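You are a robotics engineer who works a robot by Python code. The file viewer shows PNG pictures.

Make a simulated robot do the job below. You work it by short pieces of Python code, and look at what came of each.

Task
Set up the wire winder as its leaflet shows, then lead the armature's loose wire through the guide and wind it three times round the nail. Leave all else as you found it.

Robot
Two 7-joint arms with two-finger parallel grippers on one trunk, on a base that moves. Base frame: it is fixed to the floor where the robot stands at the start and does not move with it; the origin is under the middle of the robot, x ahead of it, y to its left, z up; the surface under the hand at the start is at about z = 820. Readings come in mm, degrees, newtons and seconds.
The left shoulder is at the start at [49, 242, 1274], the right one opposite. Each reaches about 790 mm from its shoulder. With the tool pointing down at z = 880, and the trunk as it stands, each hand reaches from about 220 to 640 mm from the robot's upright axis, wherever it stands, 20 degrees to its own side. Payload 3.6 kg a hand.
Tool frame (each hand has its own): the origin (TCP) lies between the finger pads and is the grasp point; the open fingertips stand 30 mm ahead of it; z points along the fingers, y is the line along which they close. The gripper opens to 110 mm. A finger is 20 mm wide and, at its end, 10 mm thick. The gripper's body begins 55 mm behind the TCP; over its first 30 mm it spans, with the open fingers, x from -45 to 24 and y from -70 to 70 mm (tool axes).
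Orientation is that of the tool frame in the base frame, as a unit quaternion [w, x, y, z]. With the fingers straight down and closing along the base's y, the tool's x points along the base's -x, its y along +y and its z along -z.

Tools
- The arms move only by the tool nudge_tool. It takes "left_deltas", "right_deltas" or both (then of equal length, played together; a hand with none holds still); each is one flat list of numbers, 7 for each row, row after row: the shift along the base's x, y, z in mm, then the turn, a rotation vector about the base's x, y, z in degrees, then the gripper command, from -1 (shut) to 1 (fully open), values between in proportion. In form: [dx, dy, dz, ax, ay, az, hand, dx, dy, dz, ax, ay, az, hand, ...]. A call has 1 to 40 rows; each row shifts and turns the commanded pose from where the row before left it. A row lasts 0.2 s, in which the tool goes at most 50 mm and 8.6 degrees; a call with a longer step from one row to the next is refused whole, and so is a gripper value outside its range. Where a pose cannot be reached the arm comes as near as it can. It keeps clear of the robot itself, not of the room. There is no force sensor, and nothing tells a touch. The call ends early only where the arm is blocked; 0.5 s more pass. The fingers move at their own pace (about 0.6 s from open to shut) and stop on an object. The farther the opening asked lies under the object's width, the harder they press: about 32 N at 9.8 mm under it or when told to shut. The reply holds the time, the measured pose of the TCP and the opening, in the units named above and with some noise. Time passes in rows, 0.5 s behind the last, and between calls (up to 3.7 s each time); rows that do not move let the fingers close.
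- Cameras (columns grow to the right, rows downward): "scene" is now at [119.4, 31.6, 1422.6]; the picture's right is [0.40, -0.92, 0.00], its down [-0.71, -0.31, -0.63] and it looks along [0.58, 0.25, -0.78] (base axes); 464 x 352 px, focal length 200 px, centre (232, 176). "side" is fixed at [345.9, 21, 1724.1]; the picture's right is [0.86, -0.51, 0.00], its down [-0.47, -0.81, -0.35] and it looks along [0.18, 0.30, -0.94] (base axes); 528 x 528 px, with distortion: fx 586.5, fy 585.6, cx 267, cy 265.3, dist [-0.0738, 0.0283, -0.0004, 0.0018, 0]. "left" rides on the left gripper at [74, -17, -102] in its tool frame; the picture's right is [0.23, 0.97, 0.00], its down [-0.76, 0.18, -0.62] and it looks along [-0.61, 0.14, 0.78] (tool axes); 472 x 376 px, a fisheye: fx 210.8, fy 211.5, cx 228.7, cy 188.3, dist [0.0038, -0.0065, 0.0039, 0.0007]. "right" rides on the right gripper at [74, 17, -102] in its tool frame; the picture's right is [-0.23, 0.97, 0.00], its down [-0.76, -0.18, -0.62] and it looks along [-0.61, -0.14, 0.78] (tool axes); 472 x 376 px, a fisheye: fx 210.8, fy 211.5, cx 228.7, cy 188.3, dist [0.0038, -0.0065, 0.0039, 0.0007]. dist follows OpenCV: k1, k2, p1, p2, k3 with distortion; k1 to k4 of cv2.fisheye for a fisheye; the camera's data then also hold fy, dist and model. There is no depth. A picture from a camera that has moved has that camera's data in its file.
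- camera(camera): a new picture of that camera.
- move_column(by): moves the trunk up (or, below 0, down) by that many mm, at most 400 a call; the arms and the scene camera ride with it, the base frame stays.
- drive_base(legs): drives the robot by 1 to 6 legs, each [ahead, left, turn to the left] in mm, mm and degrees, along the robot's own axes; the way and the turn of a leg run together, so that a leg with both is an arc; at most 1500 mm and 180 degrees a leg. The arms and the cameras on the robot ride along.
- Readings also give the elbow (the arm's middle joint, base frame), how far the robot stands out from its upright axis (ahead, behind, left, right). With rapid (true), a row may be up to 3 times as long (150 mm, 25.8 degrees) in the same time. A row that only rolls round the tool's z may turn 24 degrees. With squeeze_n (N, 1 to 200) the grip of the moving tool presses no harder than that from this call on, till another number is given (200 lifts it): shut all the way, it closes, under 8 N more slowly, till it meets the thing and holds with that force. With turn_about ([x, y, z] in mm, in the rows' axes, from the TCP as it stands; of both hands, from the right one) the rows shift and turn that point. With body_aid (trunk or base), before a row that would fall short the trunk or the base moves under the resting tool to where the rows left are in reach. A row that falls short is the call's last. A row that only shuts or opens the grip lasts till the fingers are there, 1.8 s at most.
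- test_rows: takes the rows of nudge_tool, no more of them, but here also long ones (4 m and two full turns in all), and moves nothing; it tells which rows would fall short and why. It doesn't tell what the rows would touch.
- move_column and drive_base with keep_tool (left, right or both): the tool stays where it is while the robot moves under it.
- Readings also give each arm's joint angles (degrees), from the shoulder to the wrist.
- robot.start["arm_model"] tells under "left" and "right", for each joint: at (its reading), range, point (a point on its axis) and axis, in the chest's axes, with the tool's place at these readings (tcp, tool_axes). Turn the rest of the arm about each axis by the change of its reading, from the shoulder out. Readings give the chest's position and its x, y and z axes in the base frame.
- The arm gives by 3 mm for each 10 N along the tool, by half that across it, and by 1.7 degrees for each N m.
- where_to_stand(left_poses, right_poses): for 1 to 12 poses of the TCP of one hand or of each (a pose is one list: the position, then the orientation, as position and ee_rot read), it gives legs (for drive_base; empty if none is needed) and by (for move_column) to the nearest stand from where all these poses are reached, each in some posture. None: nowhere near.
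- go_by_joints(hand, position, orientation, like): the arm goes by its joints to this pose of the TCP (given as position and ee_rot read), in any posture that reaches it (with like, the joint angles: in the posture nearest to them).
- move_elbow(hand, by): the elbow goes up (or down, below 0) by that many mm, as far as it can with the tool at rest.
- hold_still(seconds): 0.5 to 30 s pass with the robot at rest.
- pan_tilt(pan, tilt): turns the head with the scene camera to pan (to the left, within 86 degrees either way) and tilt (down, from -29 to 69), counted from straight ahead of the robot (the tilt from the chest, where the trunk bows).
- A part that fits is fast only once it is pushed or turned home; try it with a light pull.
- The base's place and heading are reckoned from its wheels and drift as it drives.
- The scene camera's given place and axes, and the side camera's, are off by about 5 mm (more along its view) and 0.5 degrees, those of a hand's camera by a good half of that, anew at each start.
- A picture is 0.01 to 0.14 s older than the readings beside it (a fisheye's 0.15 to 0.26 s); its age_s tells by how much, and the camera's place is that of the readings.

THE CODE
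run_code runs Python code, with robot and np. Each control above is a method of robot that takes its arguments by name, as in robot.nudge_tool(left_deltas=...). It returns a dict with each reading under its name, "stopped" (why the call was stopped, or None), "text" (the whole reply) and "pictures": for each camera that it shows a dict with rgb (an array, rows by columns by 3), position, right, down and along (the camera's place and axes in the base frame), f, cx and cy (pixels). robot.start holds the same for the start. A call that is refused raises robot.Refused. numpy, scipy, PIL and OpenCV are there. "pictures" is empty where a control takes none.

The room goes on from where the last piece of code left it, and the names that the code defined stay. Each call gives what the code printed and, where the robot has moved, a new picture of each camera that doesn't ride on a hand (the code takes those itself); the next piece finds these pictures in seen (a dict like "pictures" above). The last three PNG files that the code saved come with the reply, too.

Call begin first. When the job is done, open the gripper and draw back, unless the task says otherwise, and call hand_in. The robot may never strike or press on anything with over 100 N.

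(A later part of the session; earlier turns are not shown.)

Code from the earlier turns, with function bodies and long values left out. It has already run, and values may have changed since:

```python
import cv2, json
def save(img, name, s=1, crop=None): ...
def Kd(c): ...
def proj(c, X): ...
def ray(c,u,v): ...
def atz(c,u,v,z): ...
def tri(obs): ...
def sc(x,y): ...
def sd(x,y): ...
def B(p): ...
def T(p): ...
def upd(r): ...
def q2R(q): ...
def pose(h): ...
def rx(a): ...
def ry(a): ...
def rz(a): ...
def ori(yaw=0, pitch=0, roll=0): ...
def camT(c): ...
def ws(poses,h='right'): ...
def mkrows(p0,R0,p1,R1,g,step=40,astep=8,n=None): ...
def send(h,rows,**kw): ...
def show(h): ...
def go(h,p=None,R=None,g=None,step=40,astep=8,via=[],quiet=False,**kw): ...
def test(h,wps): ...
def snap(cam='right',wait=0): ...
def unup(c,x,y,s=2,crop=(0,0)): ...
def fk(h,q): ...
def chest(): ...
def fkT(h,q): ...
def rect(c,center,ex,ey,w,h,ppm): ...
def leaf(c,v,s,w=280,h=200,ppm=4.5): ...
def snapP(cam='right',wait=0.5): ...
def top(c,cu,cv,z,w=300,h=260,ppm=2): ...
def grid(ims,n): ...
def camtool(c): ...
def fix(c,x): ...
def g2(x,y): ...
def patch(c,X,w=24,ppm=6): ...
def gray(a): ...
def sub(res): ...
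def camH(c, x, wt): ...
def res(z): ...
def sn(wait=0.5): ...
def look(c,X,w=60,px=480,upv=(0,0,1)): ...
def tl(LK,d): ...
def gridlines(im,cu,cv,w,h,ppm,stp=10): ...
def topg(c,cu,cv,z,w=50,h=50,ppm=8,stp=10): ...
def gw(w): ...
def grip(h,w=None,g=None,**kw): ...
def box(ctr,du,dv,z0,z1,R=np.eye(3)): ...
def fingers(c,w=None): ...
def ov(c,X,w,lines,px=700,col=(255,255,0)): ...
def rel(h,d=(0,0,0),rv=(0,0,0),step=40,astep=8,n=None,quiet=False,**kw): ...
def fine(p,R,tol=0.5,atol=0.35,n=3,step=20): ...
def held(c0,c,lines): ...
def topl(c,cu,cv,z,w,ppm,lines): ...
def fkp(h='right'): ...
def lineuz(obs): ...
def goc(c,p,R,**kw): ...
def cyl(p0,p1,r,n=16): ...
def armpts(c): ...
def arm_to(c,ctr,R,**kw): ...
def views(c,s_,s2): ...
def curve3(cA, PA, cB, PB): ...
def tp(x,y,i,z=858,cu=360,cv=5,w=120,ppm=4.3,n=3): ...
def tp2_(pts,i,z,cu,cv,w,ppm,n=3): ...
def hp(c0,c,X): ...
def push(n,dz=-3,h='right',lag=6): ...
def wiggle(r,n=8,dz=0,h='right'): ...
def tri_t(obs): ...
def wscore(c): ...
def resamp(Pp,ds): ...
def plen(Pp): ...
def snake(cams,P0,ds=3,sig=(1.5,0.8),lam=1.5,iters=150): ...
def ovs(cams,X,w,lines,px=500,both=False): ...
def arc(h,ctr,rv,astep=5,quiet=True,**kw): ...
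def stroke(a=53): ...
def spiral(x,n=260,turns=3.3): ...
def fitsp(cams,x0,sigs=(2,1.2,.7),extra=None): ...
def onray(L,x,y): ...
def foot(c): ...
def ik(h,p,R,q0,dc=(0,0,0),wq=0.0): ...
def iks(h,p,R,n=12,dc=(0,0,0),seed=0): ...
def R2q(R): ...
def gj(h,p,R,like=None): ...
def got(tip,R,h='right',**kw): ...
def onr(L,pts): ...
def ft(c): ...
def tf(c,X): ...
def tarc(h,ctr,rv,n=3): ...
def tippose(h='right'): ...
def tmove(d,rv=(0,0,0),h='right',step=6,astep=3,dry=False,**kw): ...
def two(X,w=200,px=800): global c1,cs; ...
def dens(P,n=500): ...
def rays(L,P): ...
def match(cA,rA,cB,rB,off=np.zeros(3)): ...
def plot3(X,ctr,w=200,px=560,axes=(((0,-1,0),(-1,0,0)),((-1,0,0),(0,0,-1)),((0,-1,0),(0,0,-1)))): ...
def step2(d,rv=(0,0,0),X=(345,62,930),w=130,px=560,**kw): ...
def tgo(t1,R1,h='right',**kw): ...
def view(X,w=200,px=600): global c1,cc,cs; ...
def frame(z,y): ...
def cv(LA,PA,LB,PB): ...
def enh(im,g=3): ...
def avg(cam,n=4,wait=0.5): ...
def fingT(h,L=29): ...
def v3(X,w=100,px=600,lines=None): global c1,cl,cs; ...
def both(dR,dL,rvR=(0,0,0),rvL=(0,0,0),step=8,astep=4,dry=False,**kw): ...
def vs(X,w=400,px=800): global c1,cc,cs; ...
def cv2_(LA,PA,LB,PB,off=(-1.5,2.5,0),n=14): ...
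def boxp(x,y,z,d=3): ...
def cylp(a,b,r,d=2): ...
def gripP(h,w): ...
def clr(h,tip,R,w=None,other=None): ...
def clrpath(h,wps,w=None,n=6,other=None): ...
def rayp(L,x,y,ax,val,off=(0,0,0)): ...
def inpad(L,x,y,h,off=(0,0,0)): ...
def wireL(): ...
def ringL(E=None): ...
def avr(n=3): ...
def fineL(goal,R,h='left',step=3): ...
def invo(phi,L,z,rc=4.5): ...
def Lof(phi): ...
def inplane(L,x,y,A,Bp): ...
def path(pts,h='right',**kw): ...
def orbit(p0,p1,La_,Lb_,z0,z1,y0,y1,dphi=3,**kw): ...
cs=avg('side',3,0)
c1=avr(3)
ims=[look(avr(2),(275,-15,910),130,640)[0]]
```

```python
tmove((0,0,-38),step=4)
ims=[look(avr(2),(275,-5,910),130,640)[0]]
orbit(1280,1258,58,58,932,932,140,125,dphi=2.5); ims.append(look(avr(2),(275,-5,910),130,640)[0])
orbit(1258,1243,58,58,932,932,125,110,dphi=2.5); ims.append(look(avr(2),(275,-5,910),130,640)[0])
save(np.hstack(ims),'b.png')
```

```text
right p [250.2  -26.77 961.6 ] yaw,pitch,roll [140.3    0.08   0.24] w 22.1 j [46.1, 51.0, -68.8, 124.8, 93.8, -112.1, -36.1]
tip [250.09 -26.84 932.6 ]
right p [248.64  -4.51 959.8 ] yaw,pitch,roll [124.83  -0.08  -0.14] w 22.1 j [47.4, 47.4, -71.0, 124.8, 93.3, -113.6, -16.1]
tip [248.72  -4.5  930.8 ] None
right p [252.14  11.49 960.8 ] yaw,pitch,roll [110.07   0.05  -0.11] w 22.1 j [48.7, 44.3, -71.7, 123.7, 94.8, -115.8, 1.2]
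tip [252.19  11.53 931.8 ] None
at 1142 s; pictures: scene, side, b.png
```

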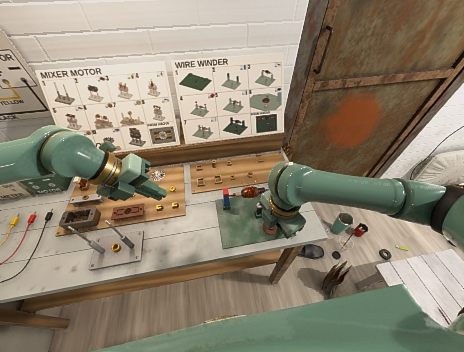

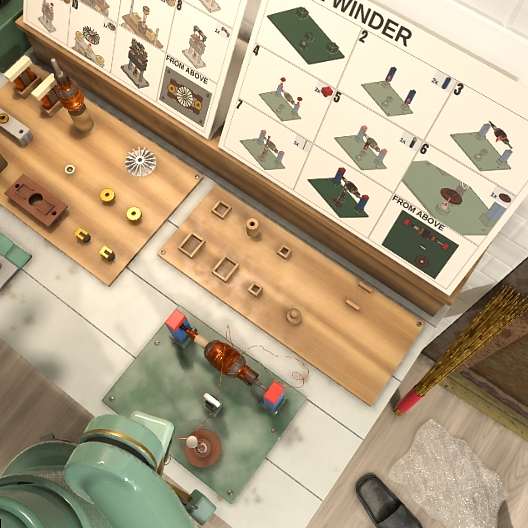

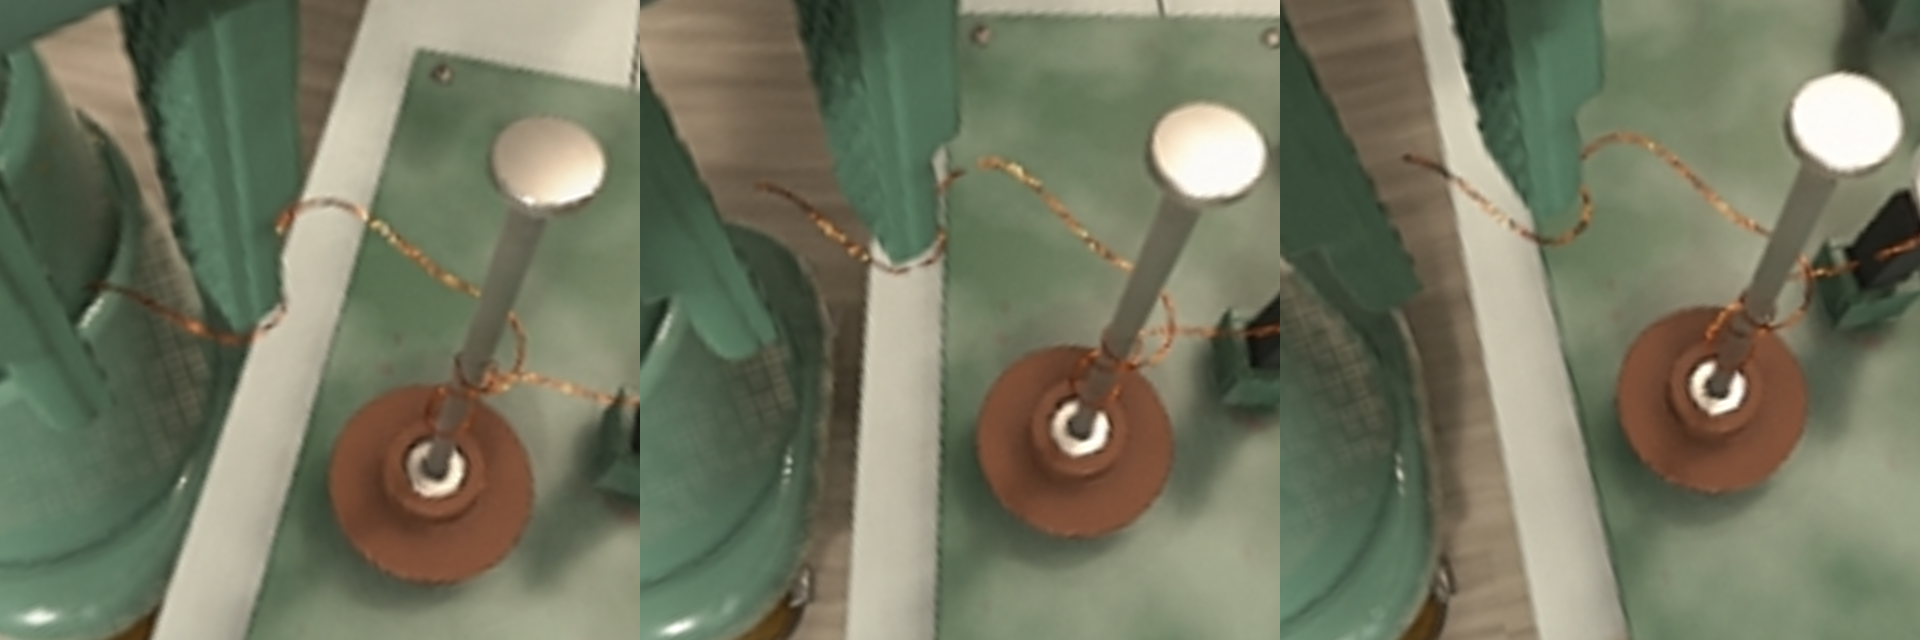

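```python
orbit(1243,1262,58,58,932,950,110,125,dphi=2)
ims=[look(avr(2),(275,-5,925),140,480)[0]]
for i in range(3):
    tmove((0,0,15),step=3); ims.append(look(avr(2),(275,-5,925),140,480)[0])
save(np.hstack(ims),'b.png')
```

```text
right p [248.27  -7.71 979.7 ] yaw,pitch,roll [125.16   0.22   0.06] w 22.1 j [49.9, 48.7, -70.0, 126.9, 98.4, -116.2, -14.5]
tip [248.17  -7.64 950.7 ] None
right p [247.57  -8.07 994.8 ] yaw,pitch,roll [125.05   0.22   0.06] w 22.1 j [52.4, 49.0, -70.3, 128.4, 101.7, -117.8, -12.2]
tip [247.48  -8.   965.8 ]
right p [ 248.22   -9.11 1008.2 ] yaw,pitch,roll [125.05   0.22   0.06] w 22.1 j [54.9, 49.4, -70.5, 129.6, 104.9, -119.1, -10.5]
tip [248.13  -9.03 979.2 ]
right p [ 248.71   -6.92 1024.6 ] yaw,pitch,roll [125.05   0.22   0.06] w 22.1 j [57.9, 49.7, -70.8, 130.7, 108.5, -120.4, -8.4]
tip [248.62  -6.85 995.6 ]
at 1151 s; pictures: scene, side, b.png
```

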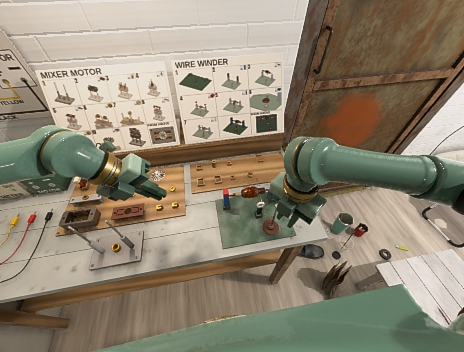

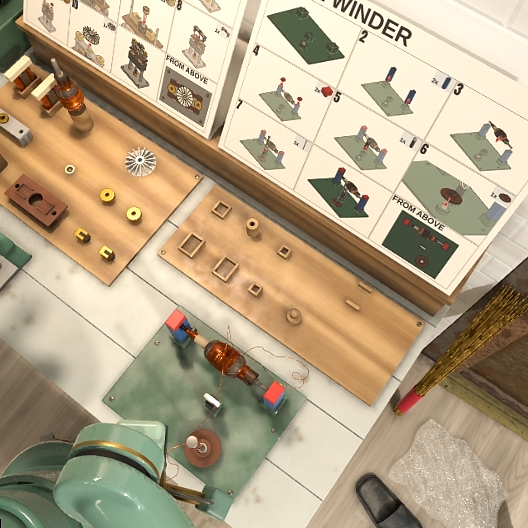

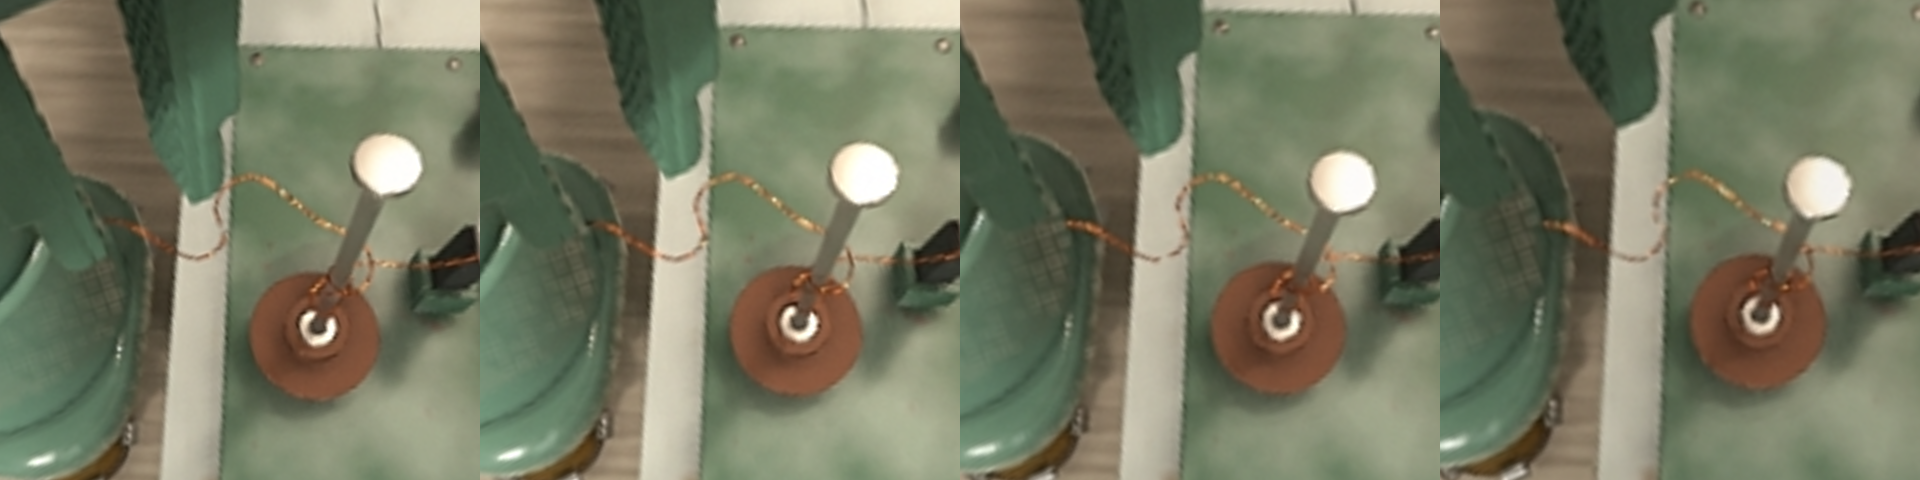

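```python
tmove((0,0,15),step=5)
grip('right',4)
Rs=frame((0.1,0.9,-0.42),(0,0.42,0.9)); Rs=Rs if Rs[0,0]<0 else frame(Rs[:,2],-Rs[:,1]); print(Rs)
Rs2=frame((0.1,0.9,-0.42),(1,0,0)); Rs2=Rs2 if Rs2[2,0]>0 else frame(Rs2[:,2],-Rs2[:,1]); print(Rs2)
Rs3=frame(Rs[:,2],-Rs[:,1])
for Rq,tq in ((Rs3,(300,-62,880)),(Rs2,(335,-55,870))):
    wps=[((270,-110,1005),ori(200)),((295,-110,930),Rq),(tq,Rq)]
    print('cam',np.array(tq)+Rq@np.array([74,17,-131])); clrpath('right',wps); test('right',[(np.array(t)-29*R[:,2],R) for t,R in wps])
tgo((270,-110,1005),ori(200),step=10,astep=6)
cs=avg('side',6); save(np.hstack([look(cs,(300,-5,905),150,800)[0],look(cs,(400,10,890),330,800)[0]]),'b.png')
```

```text
right p [ 249.23   -6.71 1039.  ] yaw,pitch,roll [125.05   0.22   0.06] w 22.1 j [60.7, 50.0, -71.0, 131.6, 111.9, -121.4, -6.7]
tip [ 249.14   -6.64 1010.  ]
width 3.9
[[-0.99 -0.    0.1 ]
 [ 0.09  0.42  0.9 ]
 [-0.04  0.91 -0.42]]
[[ 0.    0.99  0.1 ]
 [ 0.42 -0.09  0.9 ]
 [ 0.91  0.04 -0.42]]
cam [ 360.5  -194.02  922.85]
[ 270. -110. 1005.] {'nail': 44, 'disc': 154, 'guide': 141, 'arm': 176, 'posts': 157, 'table': 176, 'hand': 235}
[ 295. -110.  930.] {'nail': 81, 'disc': 107, 'guide': 130, 'arm': 134, 'posts': 112, 'table': 89, 'hand': 337}
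[300. -62. 880.] {'nail': 43, 'disc': 38, 'guide': 79, 'arm': 109, 'posts': 98, 'table': 28, 'hand': 374}
every row is in reach
cam [ 338.79 -143.36  992.9 ]
[ 270. -110. 1005.] {'nail': 44, 'disc': 154, 'guide': 141, 'arm': 176, 'posts': 157, 'table': 176, 'hand': 235}
[ 295. -110.  930.] {'nail': 82, 'disc': 108, 'guide': 129, 'arm': 132, 'posts': 111, 'table': 95, 'hand': 341}
[335. -55. 870.] {'nail': 38, 'disc': 27, 'guide': 58, 'arm': 71, 'posts': 57, 'table': 32, 'hand': 371}
right hand would fall short: row 2, 3 (row 2: joint 6, 7 at its end (1 is at the shoulder); short by 36.0 mm and 33.0 degrees; another posture of the arm reaches the last pose; with body_aid the robot looks for a place from which the rows are in reach)
right p [ 269.67 -113.04 1034.5 ] yaw,pitch,roll [-159.72   -0.4    -0.09] w 3.9 j [42.3, 63.6, -49.1, 126.6, 109.6, -118.6, -106.1]
tip [ 269.84 -112.93 1005.5 ]
at 1156 s; pictures: scene, side, b.png
```

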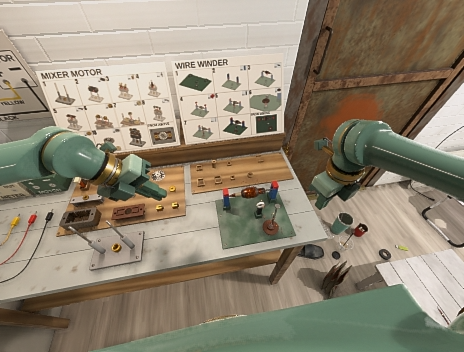

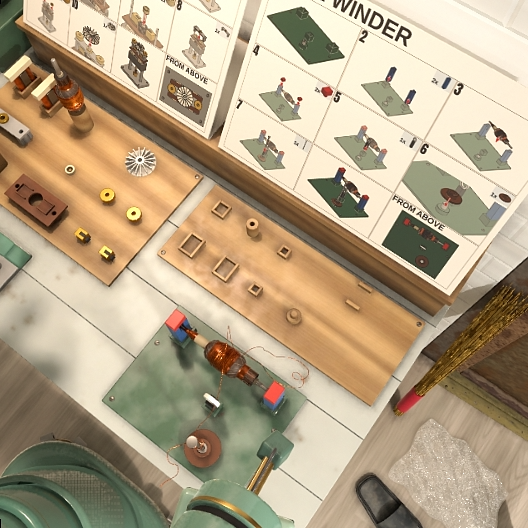

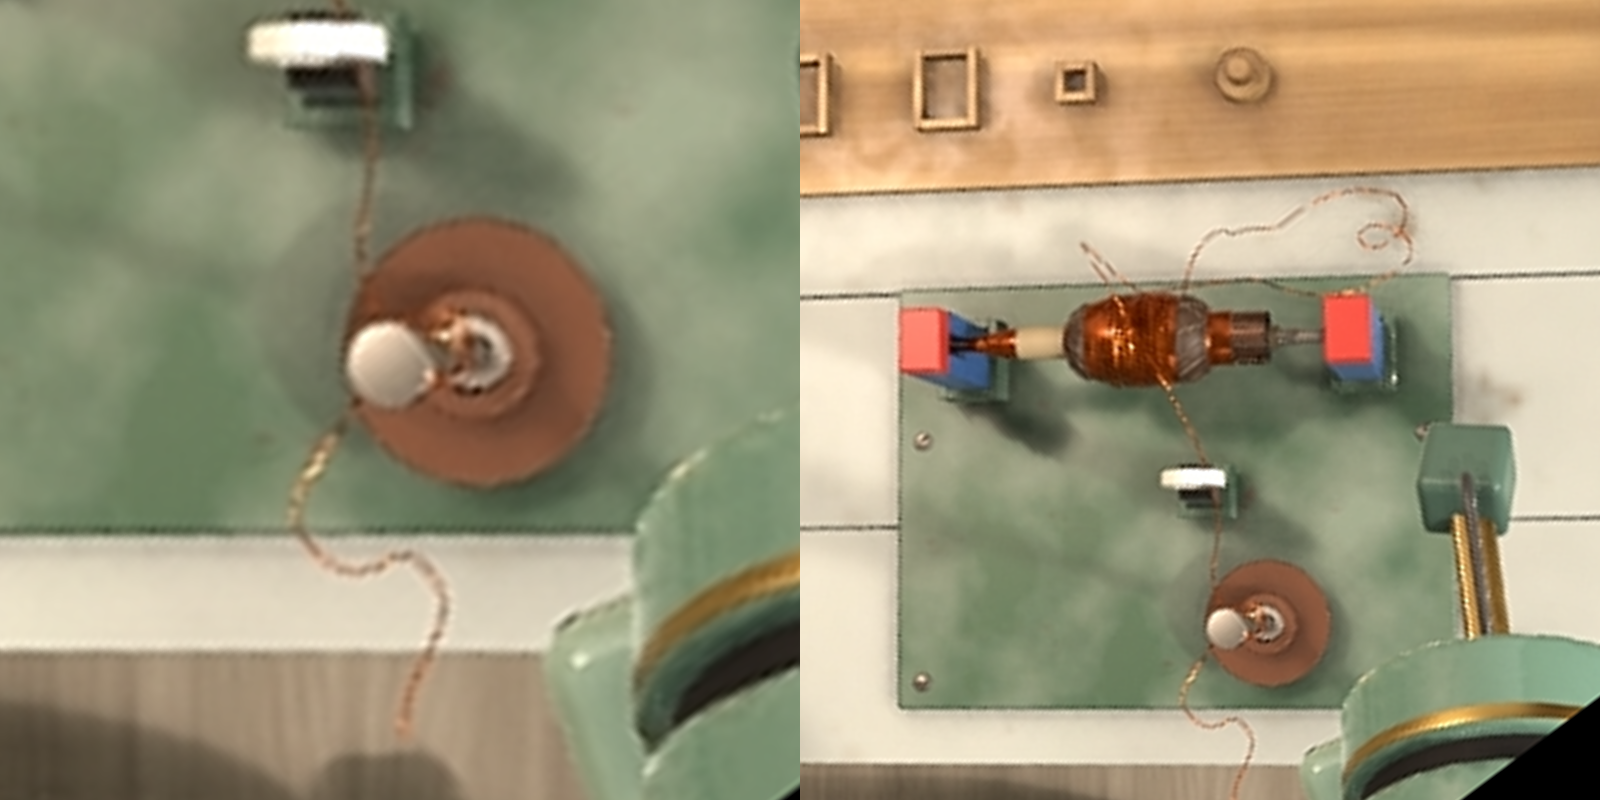

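```python
wps=[((295,-115,935),Rs3),((285,-68,878),Rs3)]
clrpath('right',wps)
for t,R in wps:
    r=tgo(t,R,step=8,astep=4)
    if r.get('stopped'): print(r['stopped']); break
c1=avr(8)
save(np.hstack([look(c1,(306,-10,895),80,900)[0],look(c1,(330,0,900),200,900)[0]]),'b.png'); print(c1['position'])
```

```text
[ 295. -115.  935.] {'nail': 85, 'disc': 114, 'guide': 136, 'arm': 137, 'posts': 115, 'table': 96, 'hand': 340}
[285. -68. 878.] {'nail': 50, 'disc': 43, 'guide': 93, 'arm': 124, 'posts': 110, 'table': 26, 'hand': 381}
right p [ 293.57 -139.97  947.8 ] yaw,pitch,roll [174.78  -2.05 -65.23] w 3.9 j [5.6, 53.4, -16.2, 82.6, 148.2, -89.4, -166.1]
tip [ 296.4  -113.78  935.66]
right p [281.75 -93.18 889.1 ] yaw,pitch,roll [174.77  -2.73 -65.28] w 3.9 j [1.9, 33.4, -2.2, 79.8, 131.0, -100.0, -161.4]
tip [284.73 -67.   876.99]
[ 342.42 -198.85  921.07]
at 1163 s; pictures: scene, side, b.png
```

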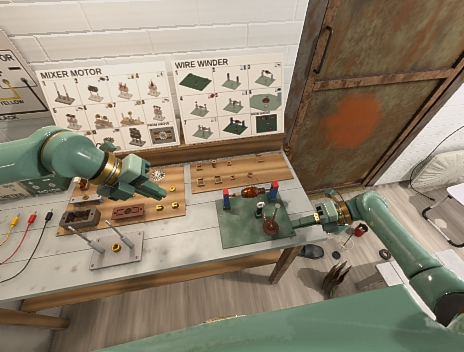

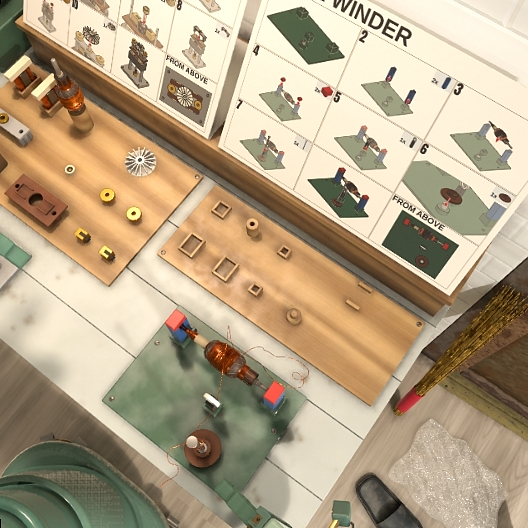

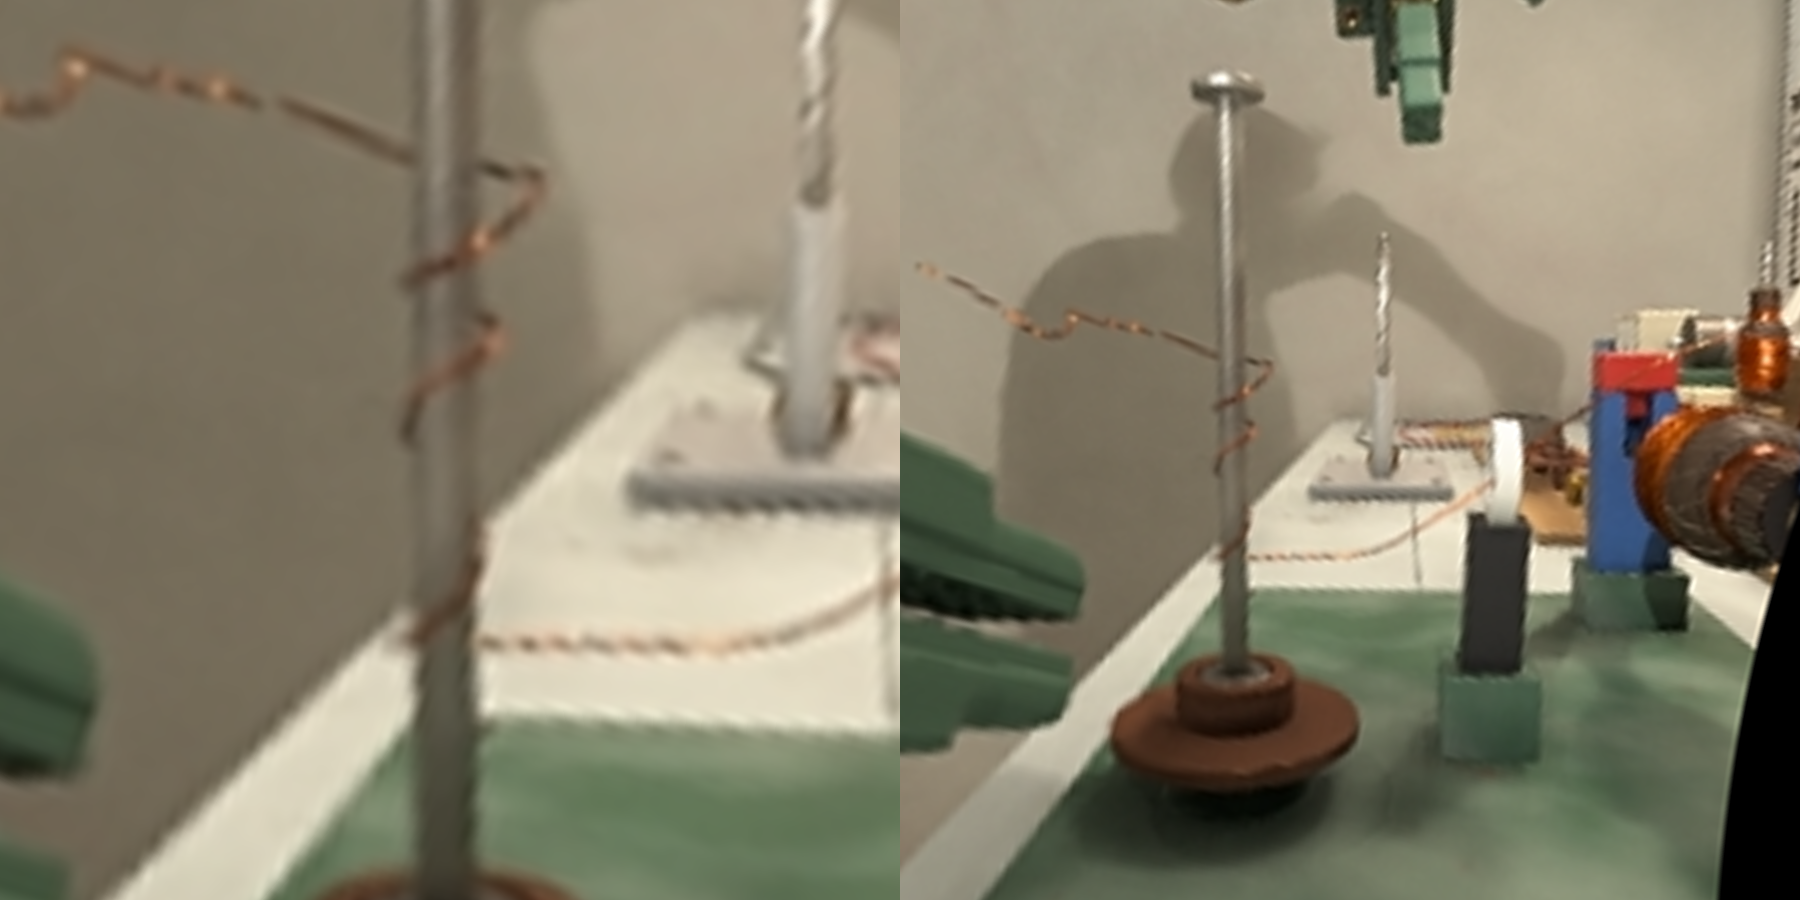

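```python
L=look(c1,(330,0,900),200,900)
print('nail top',rayp(L,328,74,1,-10.3),'head rim',rayp(L,292,91,1,-10.3),rayp(L,364,93,1,-10.3))
print('ring top',rayp(L,606,418,1,18.4),'stem top',rayp(L,600,525,1,11.4),'socket top',rayp(L,592,678,1,7),'socket foot',rayp(L,592,760,1,7))
print('disc rim',rayp(L,212,735,1,-10.3),rayp(L,459,724,1,-10.3),'hub top',rayp(L,277,672,1,-10.3))
print('left cap top',rayp(L,735,354,1,122))
save(np.hstack([look(c1,(363,18,868),100,700)[0],look(c1,(306,-10,850),80,700)[0],look(c1,(423,-51,880),130,560)[0].repeat(1,0)[:560].tolist() and cv2.resize(look(c1,(423,-51,880),130,560)[0],(560,700))]),'b.png')
save(cv2.resize(c1['rgb'],None,fx=3,fy=3,interpolation=cv2.INTER_CUBIC),'a.png')
```

```text
nail top [305.87 -10.3  977.76] head rim [298.39 -10.3  974.55] [313.22 -10.3  973.9 ]
ring top [366.37  18.4  905.88] stem top [364.66  11.4  881.22] socket top [362.97   7.   845.71] socket foot [363.3   7.  825.7]
disc rim [277.86 -10.3  837.06] [332.71 -10.3  841.05] hub top [292.78 -10.3  851.83]
left cap top [421.86 122.   921.12]
at 1163 s; pictures: b.png, a.png
```

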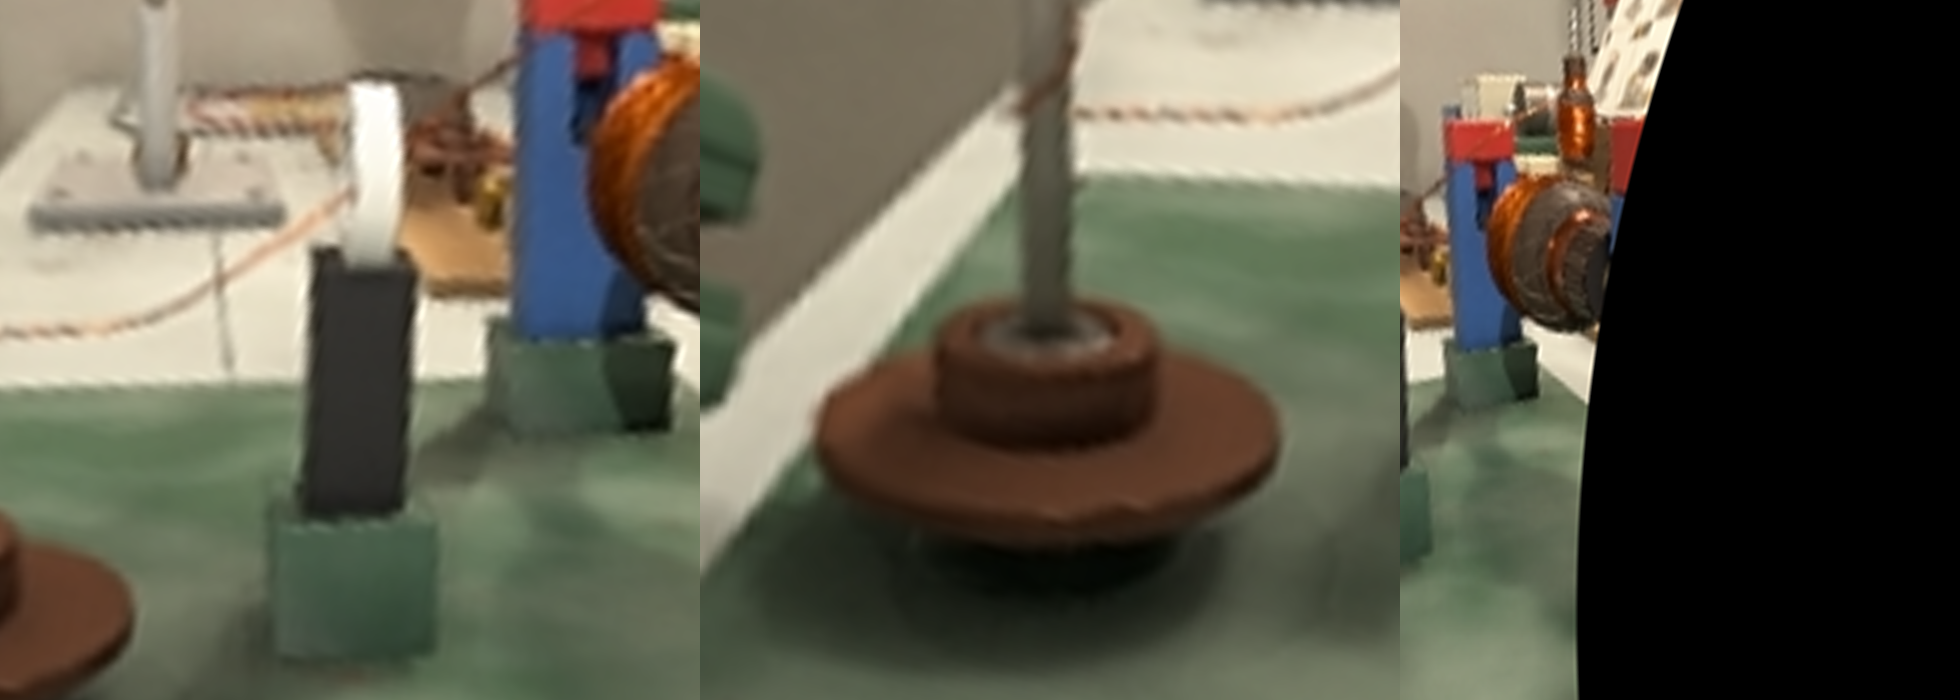

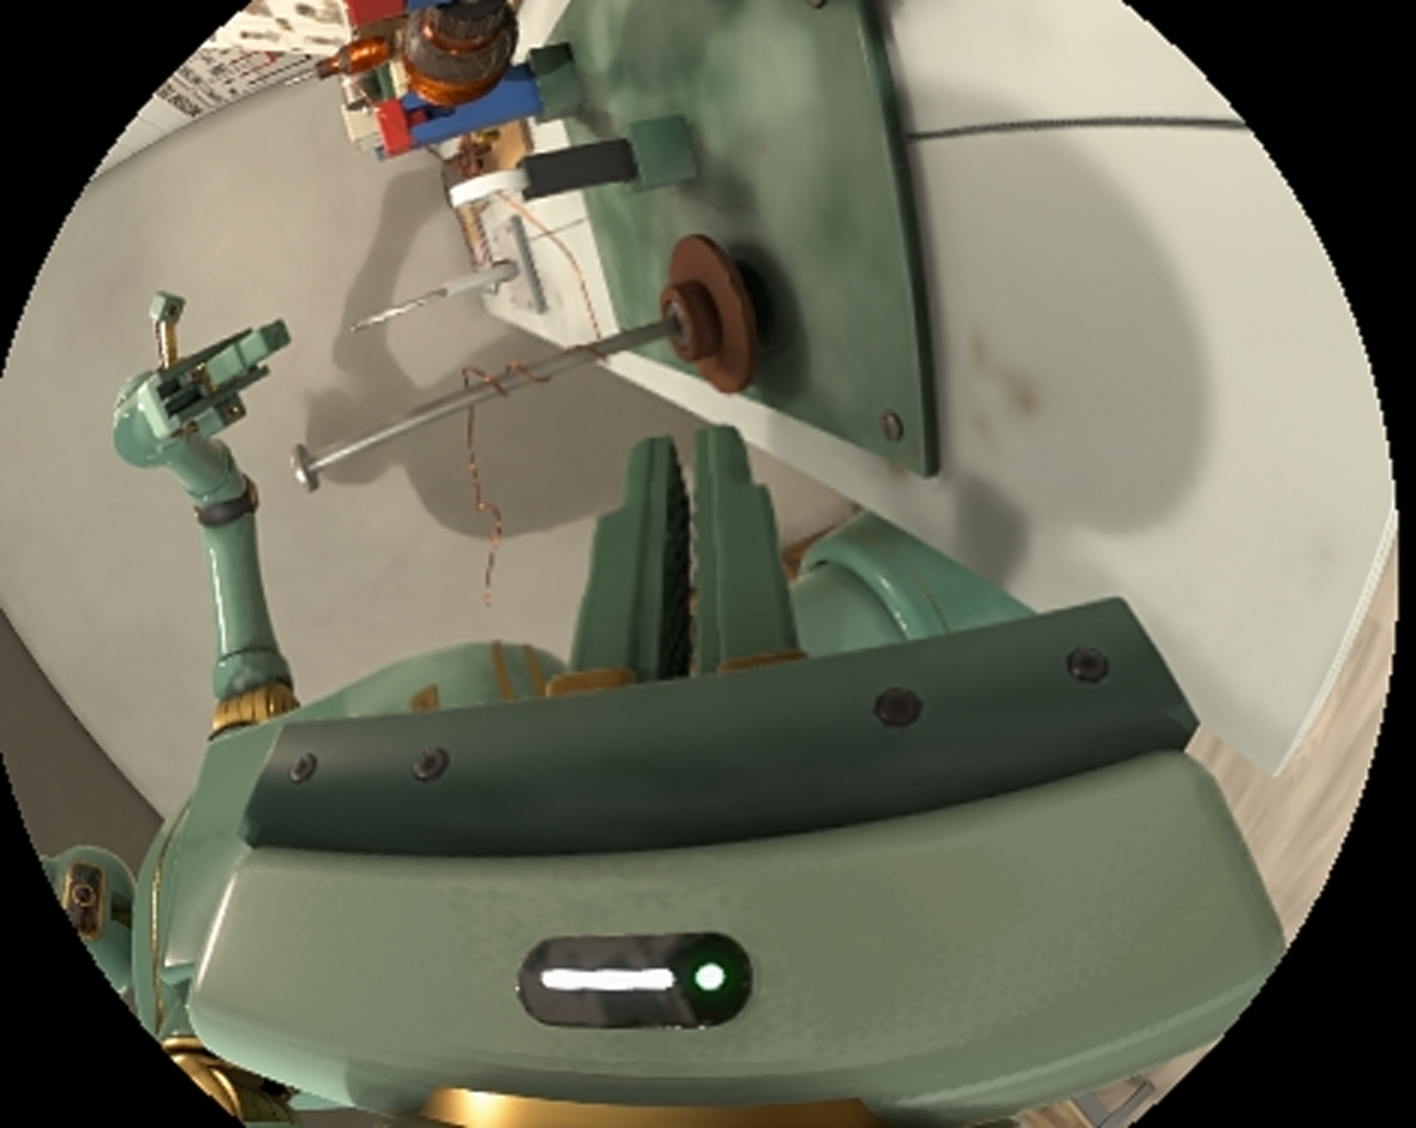

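```python
cs=avg('side',4,0); Ls=look(cs,(300,-5,905),150,800)
o=tl([L,Ls],{'tip':[(0,22,266),(1,402,735)]})
W=cv2_(L,[(22,266),(75,295),(118,318),(150,335),(172,317),(240,330),(300,350)],Ls,[(400,745),(425,675),(445,610),(432,570),(405,553),(355,572),(315,555),(297,520),(305,485),(325,455),(355,405)],n=16); print(W)
save(Ls[0],'b.png')
```

```text
tip [240.26 -10.36 939.65] [array([-0.2, -0.5]), array([-0.1,  0.4])]
[[238.03  -7.36 939.99]
 [242.32  -8.05 937.17]
 [247.14  -9.96 935.09]
 [252.01 -12.18 933.38]
 [256.5  -13.72 931.66]
 [260.46 -14.13 929.49]
 [263.99 -13.39 926.6 ]
 [267.1  -11.8  925.02]
 [269.81  -9.78 927.32]
 [268.1    5.02 930.52]
 [271.01   9.63 930.85]
 [274.97  12.61 929.2 ]
 [279.85  13.36 926.49]
 [285.44  11.28 923.71]
 [291.08   7.26 921.92]
 [295.76   4.32 922.01]]
at 1163 s; pictures: b.png
```

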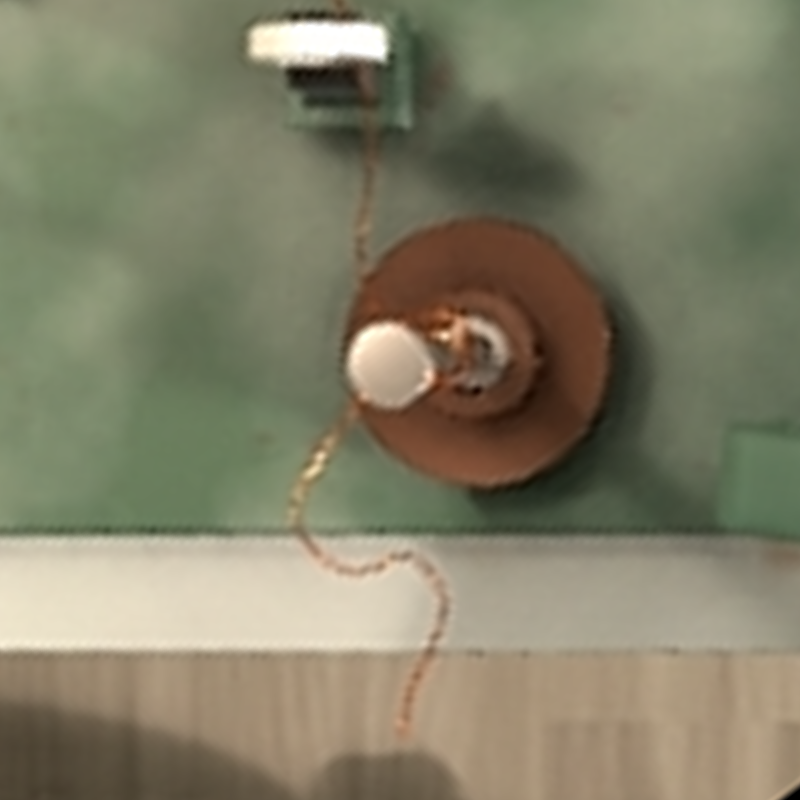

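```python
Rg=ori(168); tg=np.array([249,-11,922.])
wps=[((295,-115,935),Rs3),((270,-110,1005),ori(200)),((249,-11,985),Rg),(tg+[0,0,30],Rg),(tg,Rg)]
clrpath('right',wps,w=20); test('right',[(np.array(t)-29*R[:,2],R) for t,R in wps])
for t,R in wps[:3]:
    r=tgo(t,R,step=9,astep=4)
    if r.get('stopped'): print(r['stopped']); break
grip('right',20)
fineL(tg+[0,0,30],Rg,h='right',step=5)
c1=avr(3); save(np.hstack([look(c1,(262,-8,930),90,700)[0],ov(c1,(262,-8,930),90,[W]+fingT('right'),700,(0,255,255))]),'b.png')
```

```text
[ 295. -115.  935.] {'nail': 54, 'disc': 53, 'guide': 96, 'arm': 125, 'posts': 110, 'table': 36, 'hand': 378}
[ 270. -110. 1005.] {'nail': 77, 'disc': 123, 'guide': 138, 'arm': 144, 'posts': 120, 'table': 108, 'hand': 316}
[249. -11. 985.] {'nail': 35, 'disc': 132, 'guide': 124, 'arm': 164, 'posts': 154, 'table': 156, 'hand': 227}
[249. -11. 952.] {'nail': 36, 'disc': 101, 'guide': 107, 'arm': 150, 'posts': 154, 'table': 123, 'hand': 227}
[249. -11. 922.] {'nail': 36, 'disc': 73, 'guide': 98, 'arm': 143, 'posts': 132, 'table': 93, 'hand': 233}
every row is in reach
right p [ 293.57 -141.27  946.3 ] yaw,pitch,roll [174.71  -2.35 -64.92] w 3.9 j [3.3, 42.2, -0.5, 82.2, 140.3, -104.2, -154.9]
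tip [ 296.49 -115.16  934.02]
right p [ 268.11 -109.02 1033.6 ] yaw,pitch,roll [-159.83   -0.15   -0.06] w 3.9 j [33.8, 58.9, -37.9, 127.0, 113.0, -129.0, -101.7]
tip [ 268.17 -108.96 1004.6 ]
right p [ 250.63  -12.4  1014.6 ] yaw,pitch,roll [168.     0.12   0.1 ] w 3.9 j [44.3, 46.4, -57.2, 129.5, 109.4, -131.9, -50.0]
tip [250.55 -12.44 985.6 ]
width 20.1
right p [248.9  -11.35 980.2 ] yaw,pitch,roll [168.     0.23  -0.02] w 20.1 j [37.4, 44.4, -55.3, 126.8, 101.2, -129.7, -55.2]
tip [248.79 -11.31 951.2 ]
at 1175 s; pictures: scene, side, b.png
```

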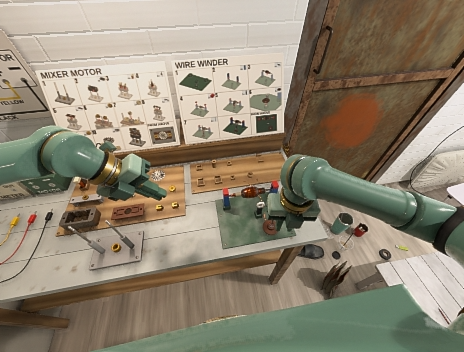

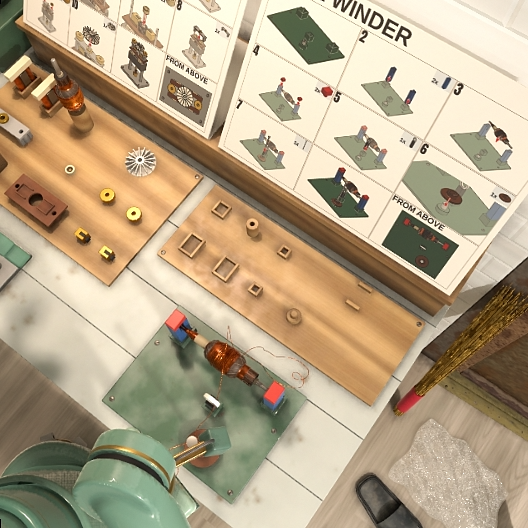

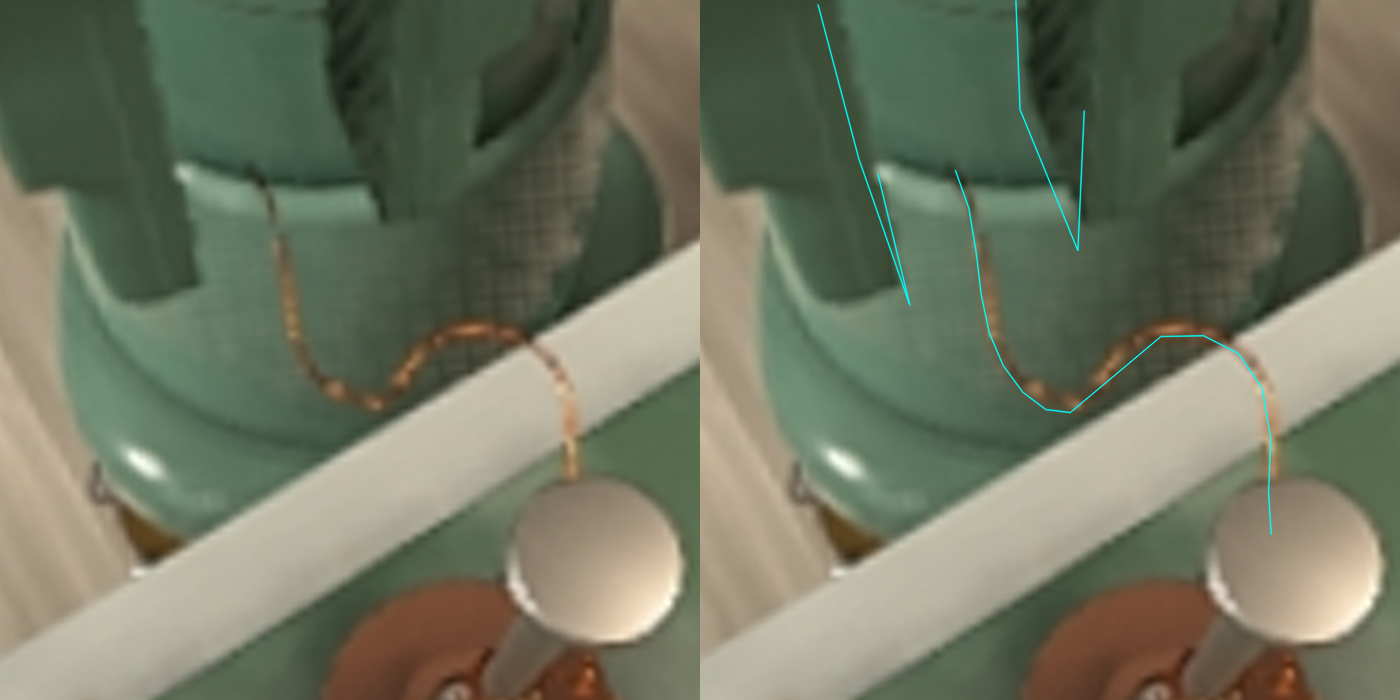

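```python
fineL(tg,Rg,h='right',step=4)
grip('right',g=-1,squeeze_n=8); upd(robot.hold_still(seconds=1.0))
ims=[look(avr(2),(280,-10,912),120,640)[0]]
tgo(invo(198,74,917),ori(185),step=2,astep=2); ims.append(look(avr(2),(275,-15,912),120,640)[0])
tgo(invo(210,83,915),ori(205),step=2,astep=2); ims.append(look(avr(2),(275,-20,912),120,640)[0])
save(np.hstack(ims),'b.png')
cs=avg('side',3,0); save(look(cs,(290,-15,905),160,700)[0],'a.png')
```

```text
right p [248.44 -10.39 950.4 ] yaw,pitch,roll [168.     0.11  -0.01] w 20.1 j [32.6, 43.2, -54.5, 123.7, 93.6, -125.6, -61.0]
tip [248.38 -10.37 921.4 ]
width 0.1
right p [234.43 -28.9  945.2 ] yaw,pitch,roll [-175.02   -0.53    0.25] w 0.1 j [27.9, 46.8, -51.8, 126.7, 90.2, -122.9, -81.1]
tip [234.71 -29.   916.2 ]
right p [232.34 -47.99 944.2 ] yaw,pitch,roll [-154.89    0.22   -0.35] w 0.1 j [26.4, 50.4, -50.0, 126.6, 90.5, -119.3, -105.5]
tip [232.16 -47.88 915.2 ]
at 1186 s; pictures: scene, side, b.png, a.png
```

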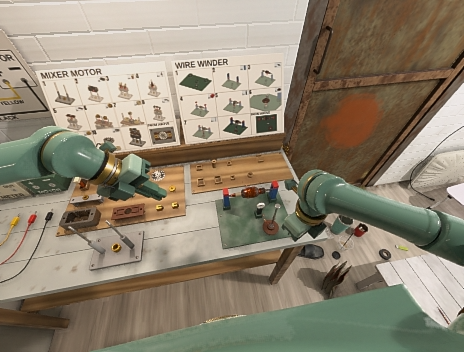

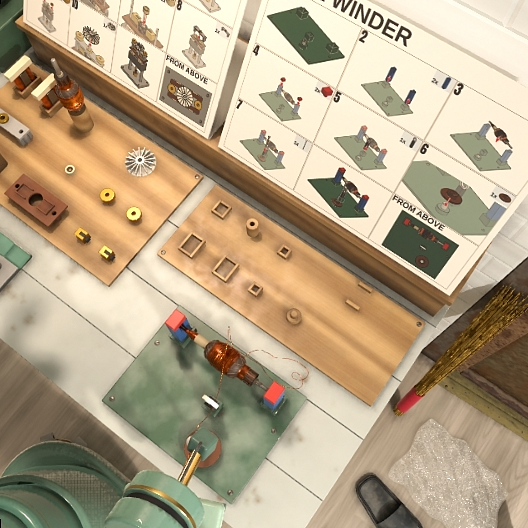

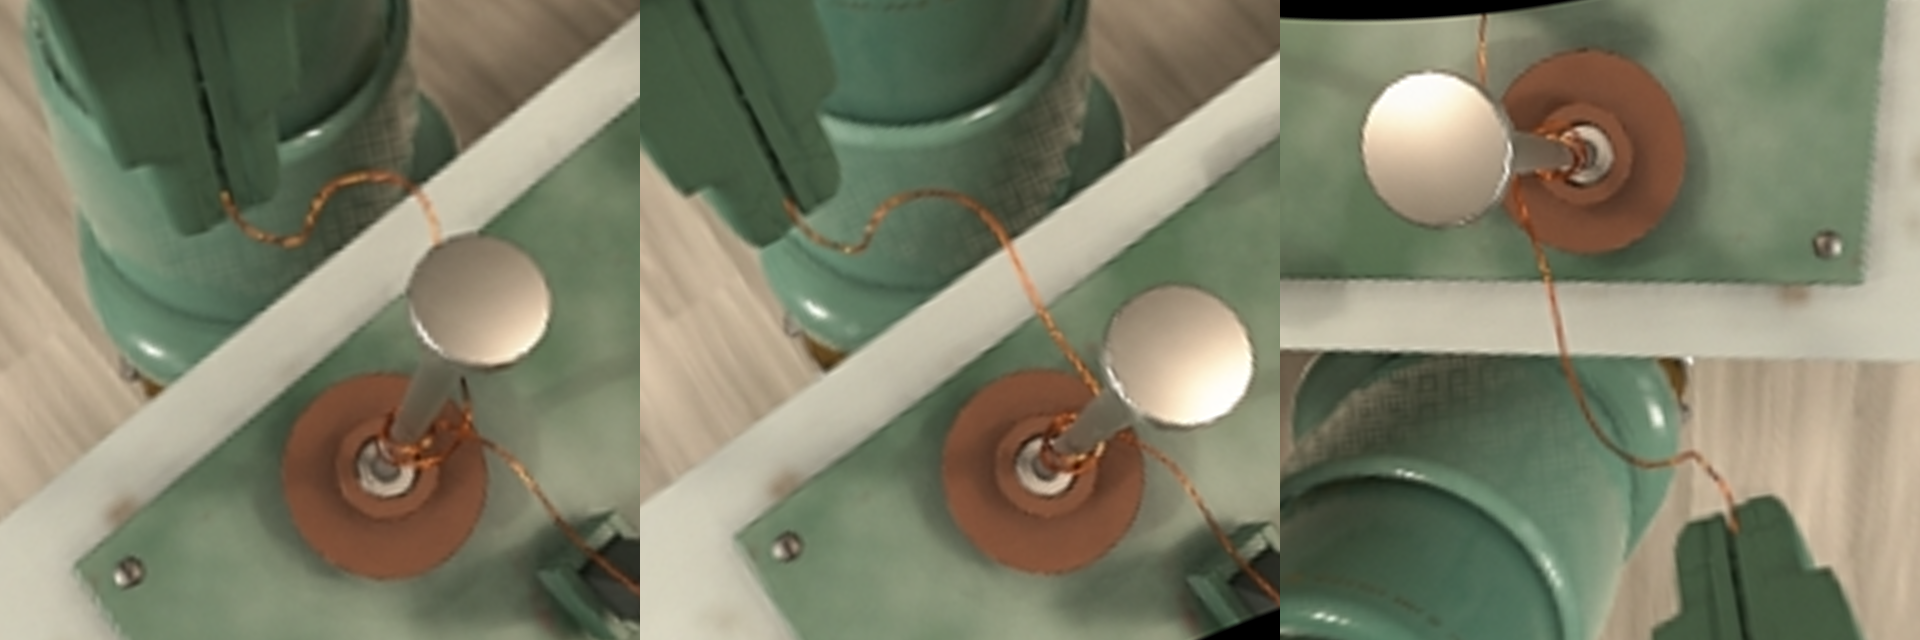

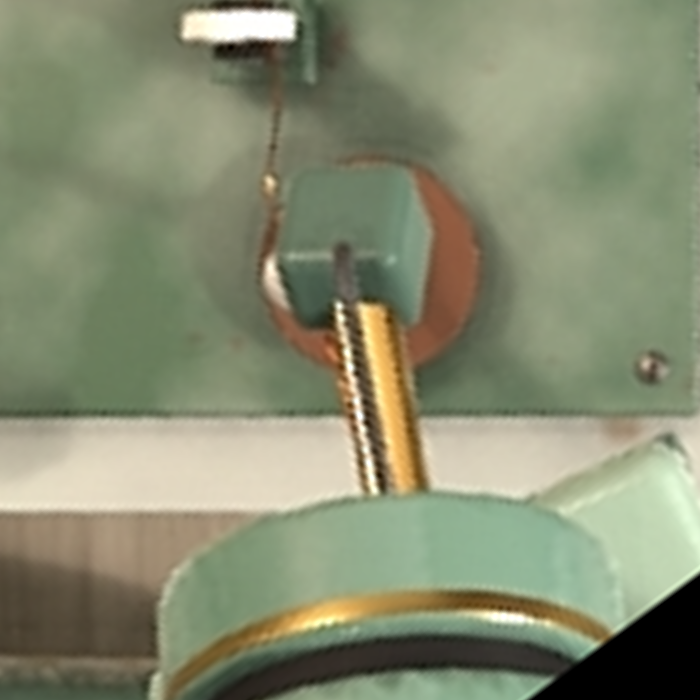

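```python
tgo(invo(218,88,915),ori(205),step=1.5,astep=2); ims=[look(avr(2),(275,-25,912),120,640)[0]]
tgo(invo(224,91,915),ori(205),step=1.5,astep=2); ims.append(look(avr(2),(275,-25,912),120,640)[0])
ims.append(look(avg('side',3,0),(310,-15,905),160,640)[0])
save(np.hstack(ims),'b.png')
```

```text
right p [233.67 -61.8  944.2 ] yaw,pitch,roll [-155.1    -0.2    -0.16] w 0.1 j [25.3, 52.4, -48.5, 126.6, 89.7, -117.1, -108.2]
tip [233.73 -61.68 915.2 ]
right p [239.28 -69.59 944.7 ] yaw,pitch,roll [-154.59    0.2     0.16] w 0.1 j [24.4, 52.7, -46.6, 125.7, 90.2, -117.7, -110.3]
tip [239.22 -69.71 915.7 ]
at 1191 s; pictures: scene, side, b.png
```

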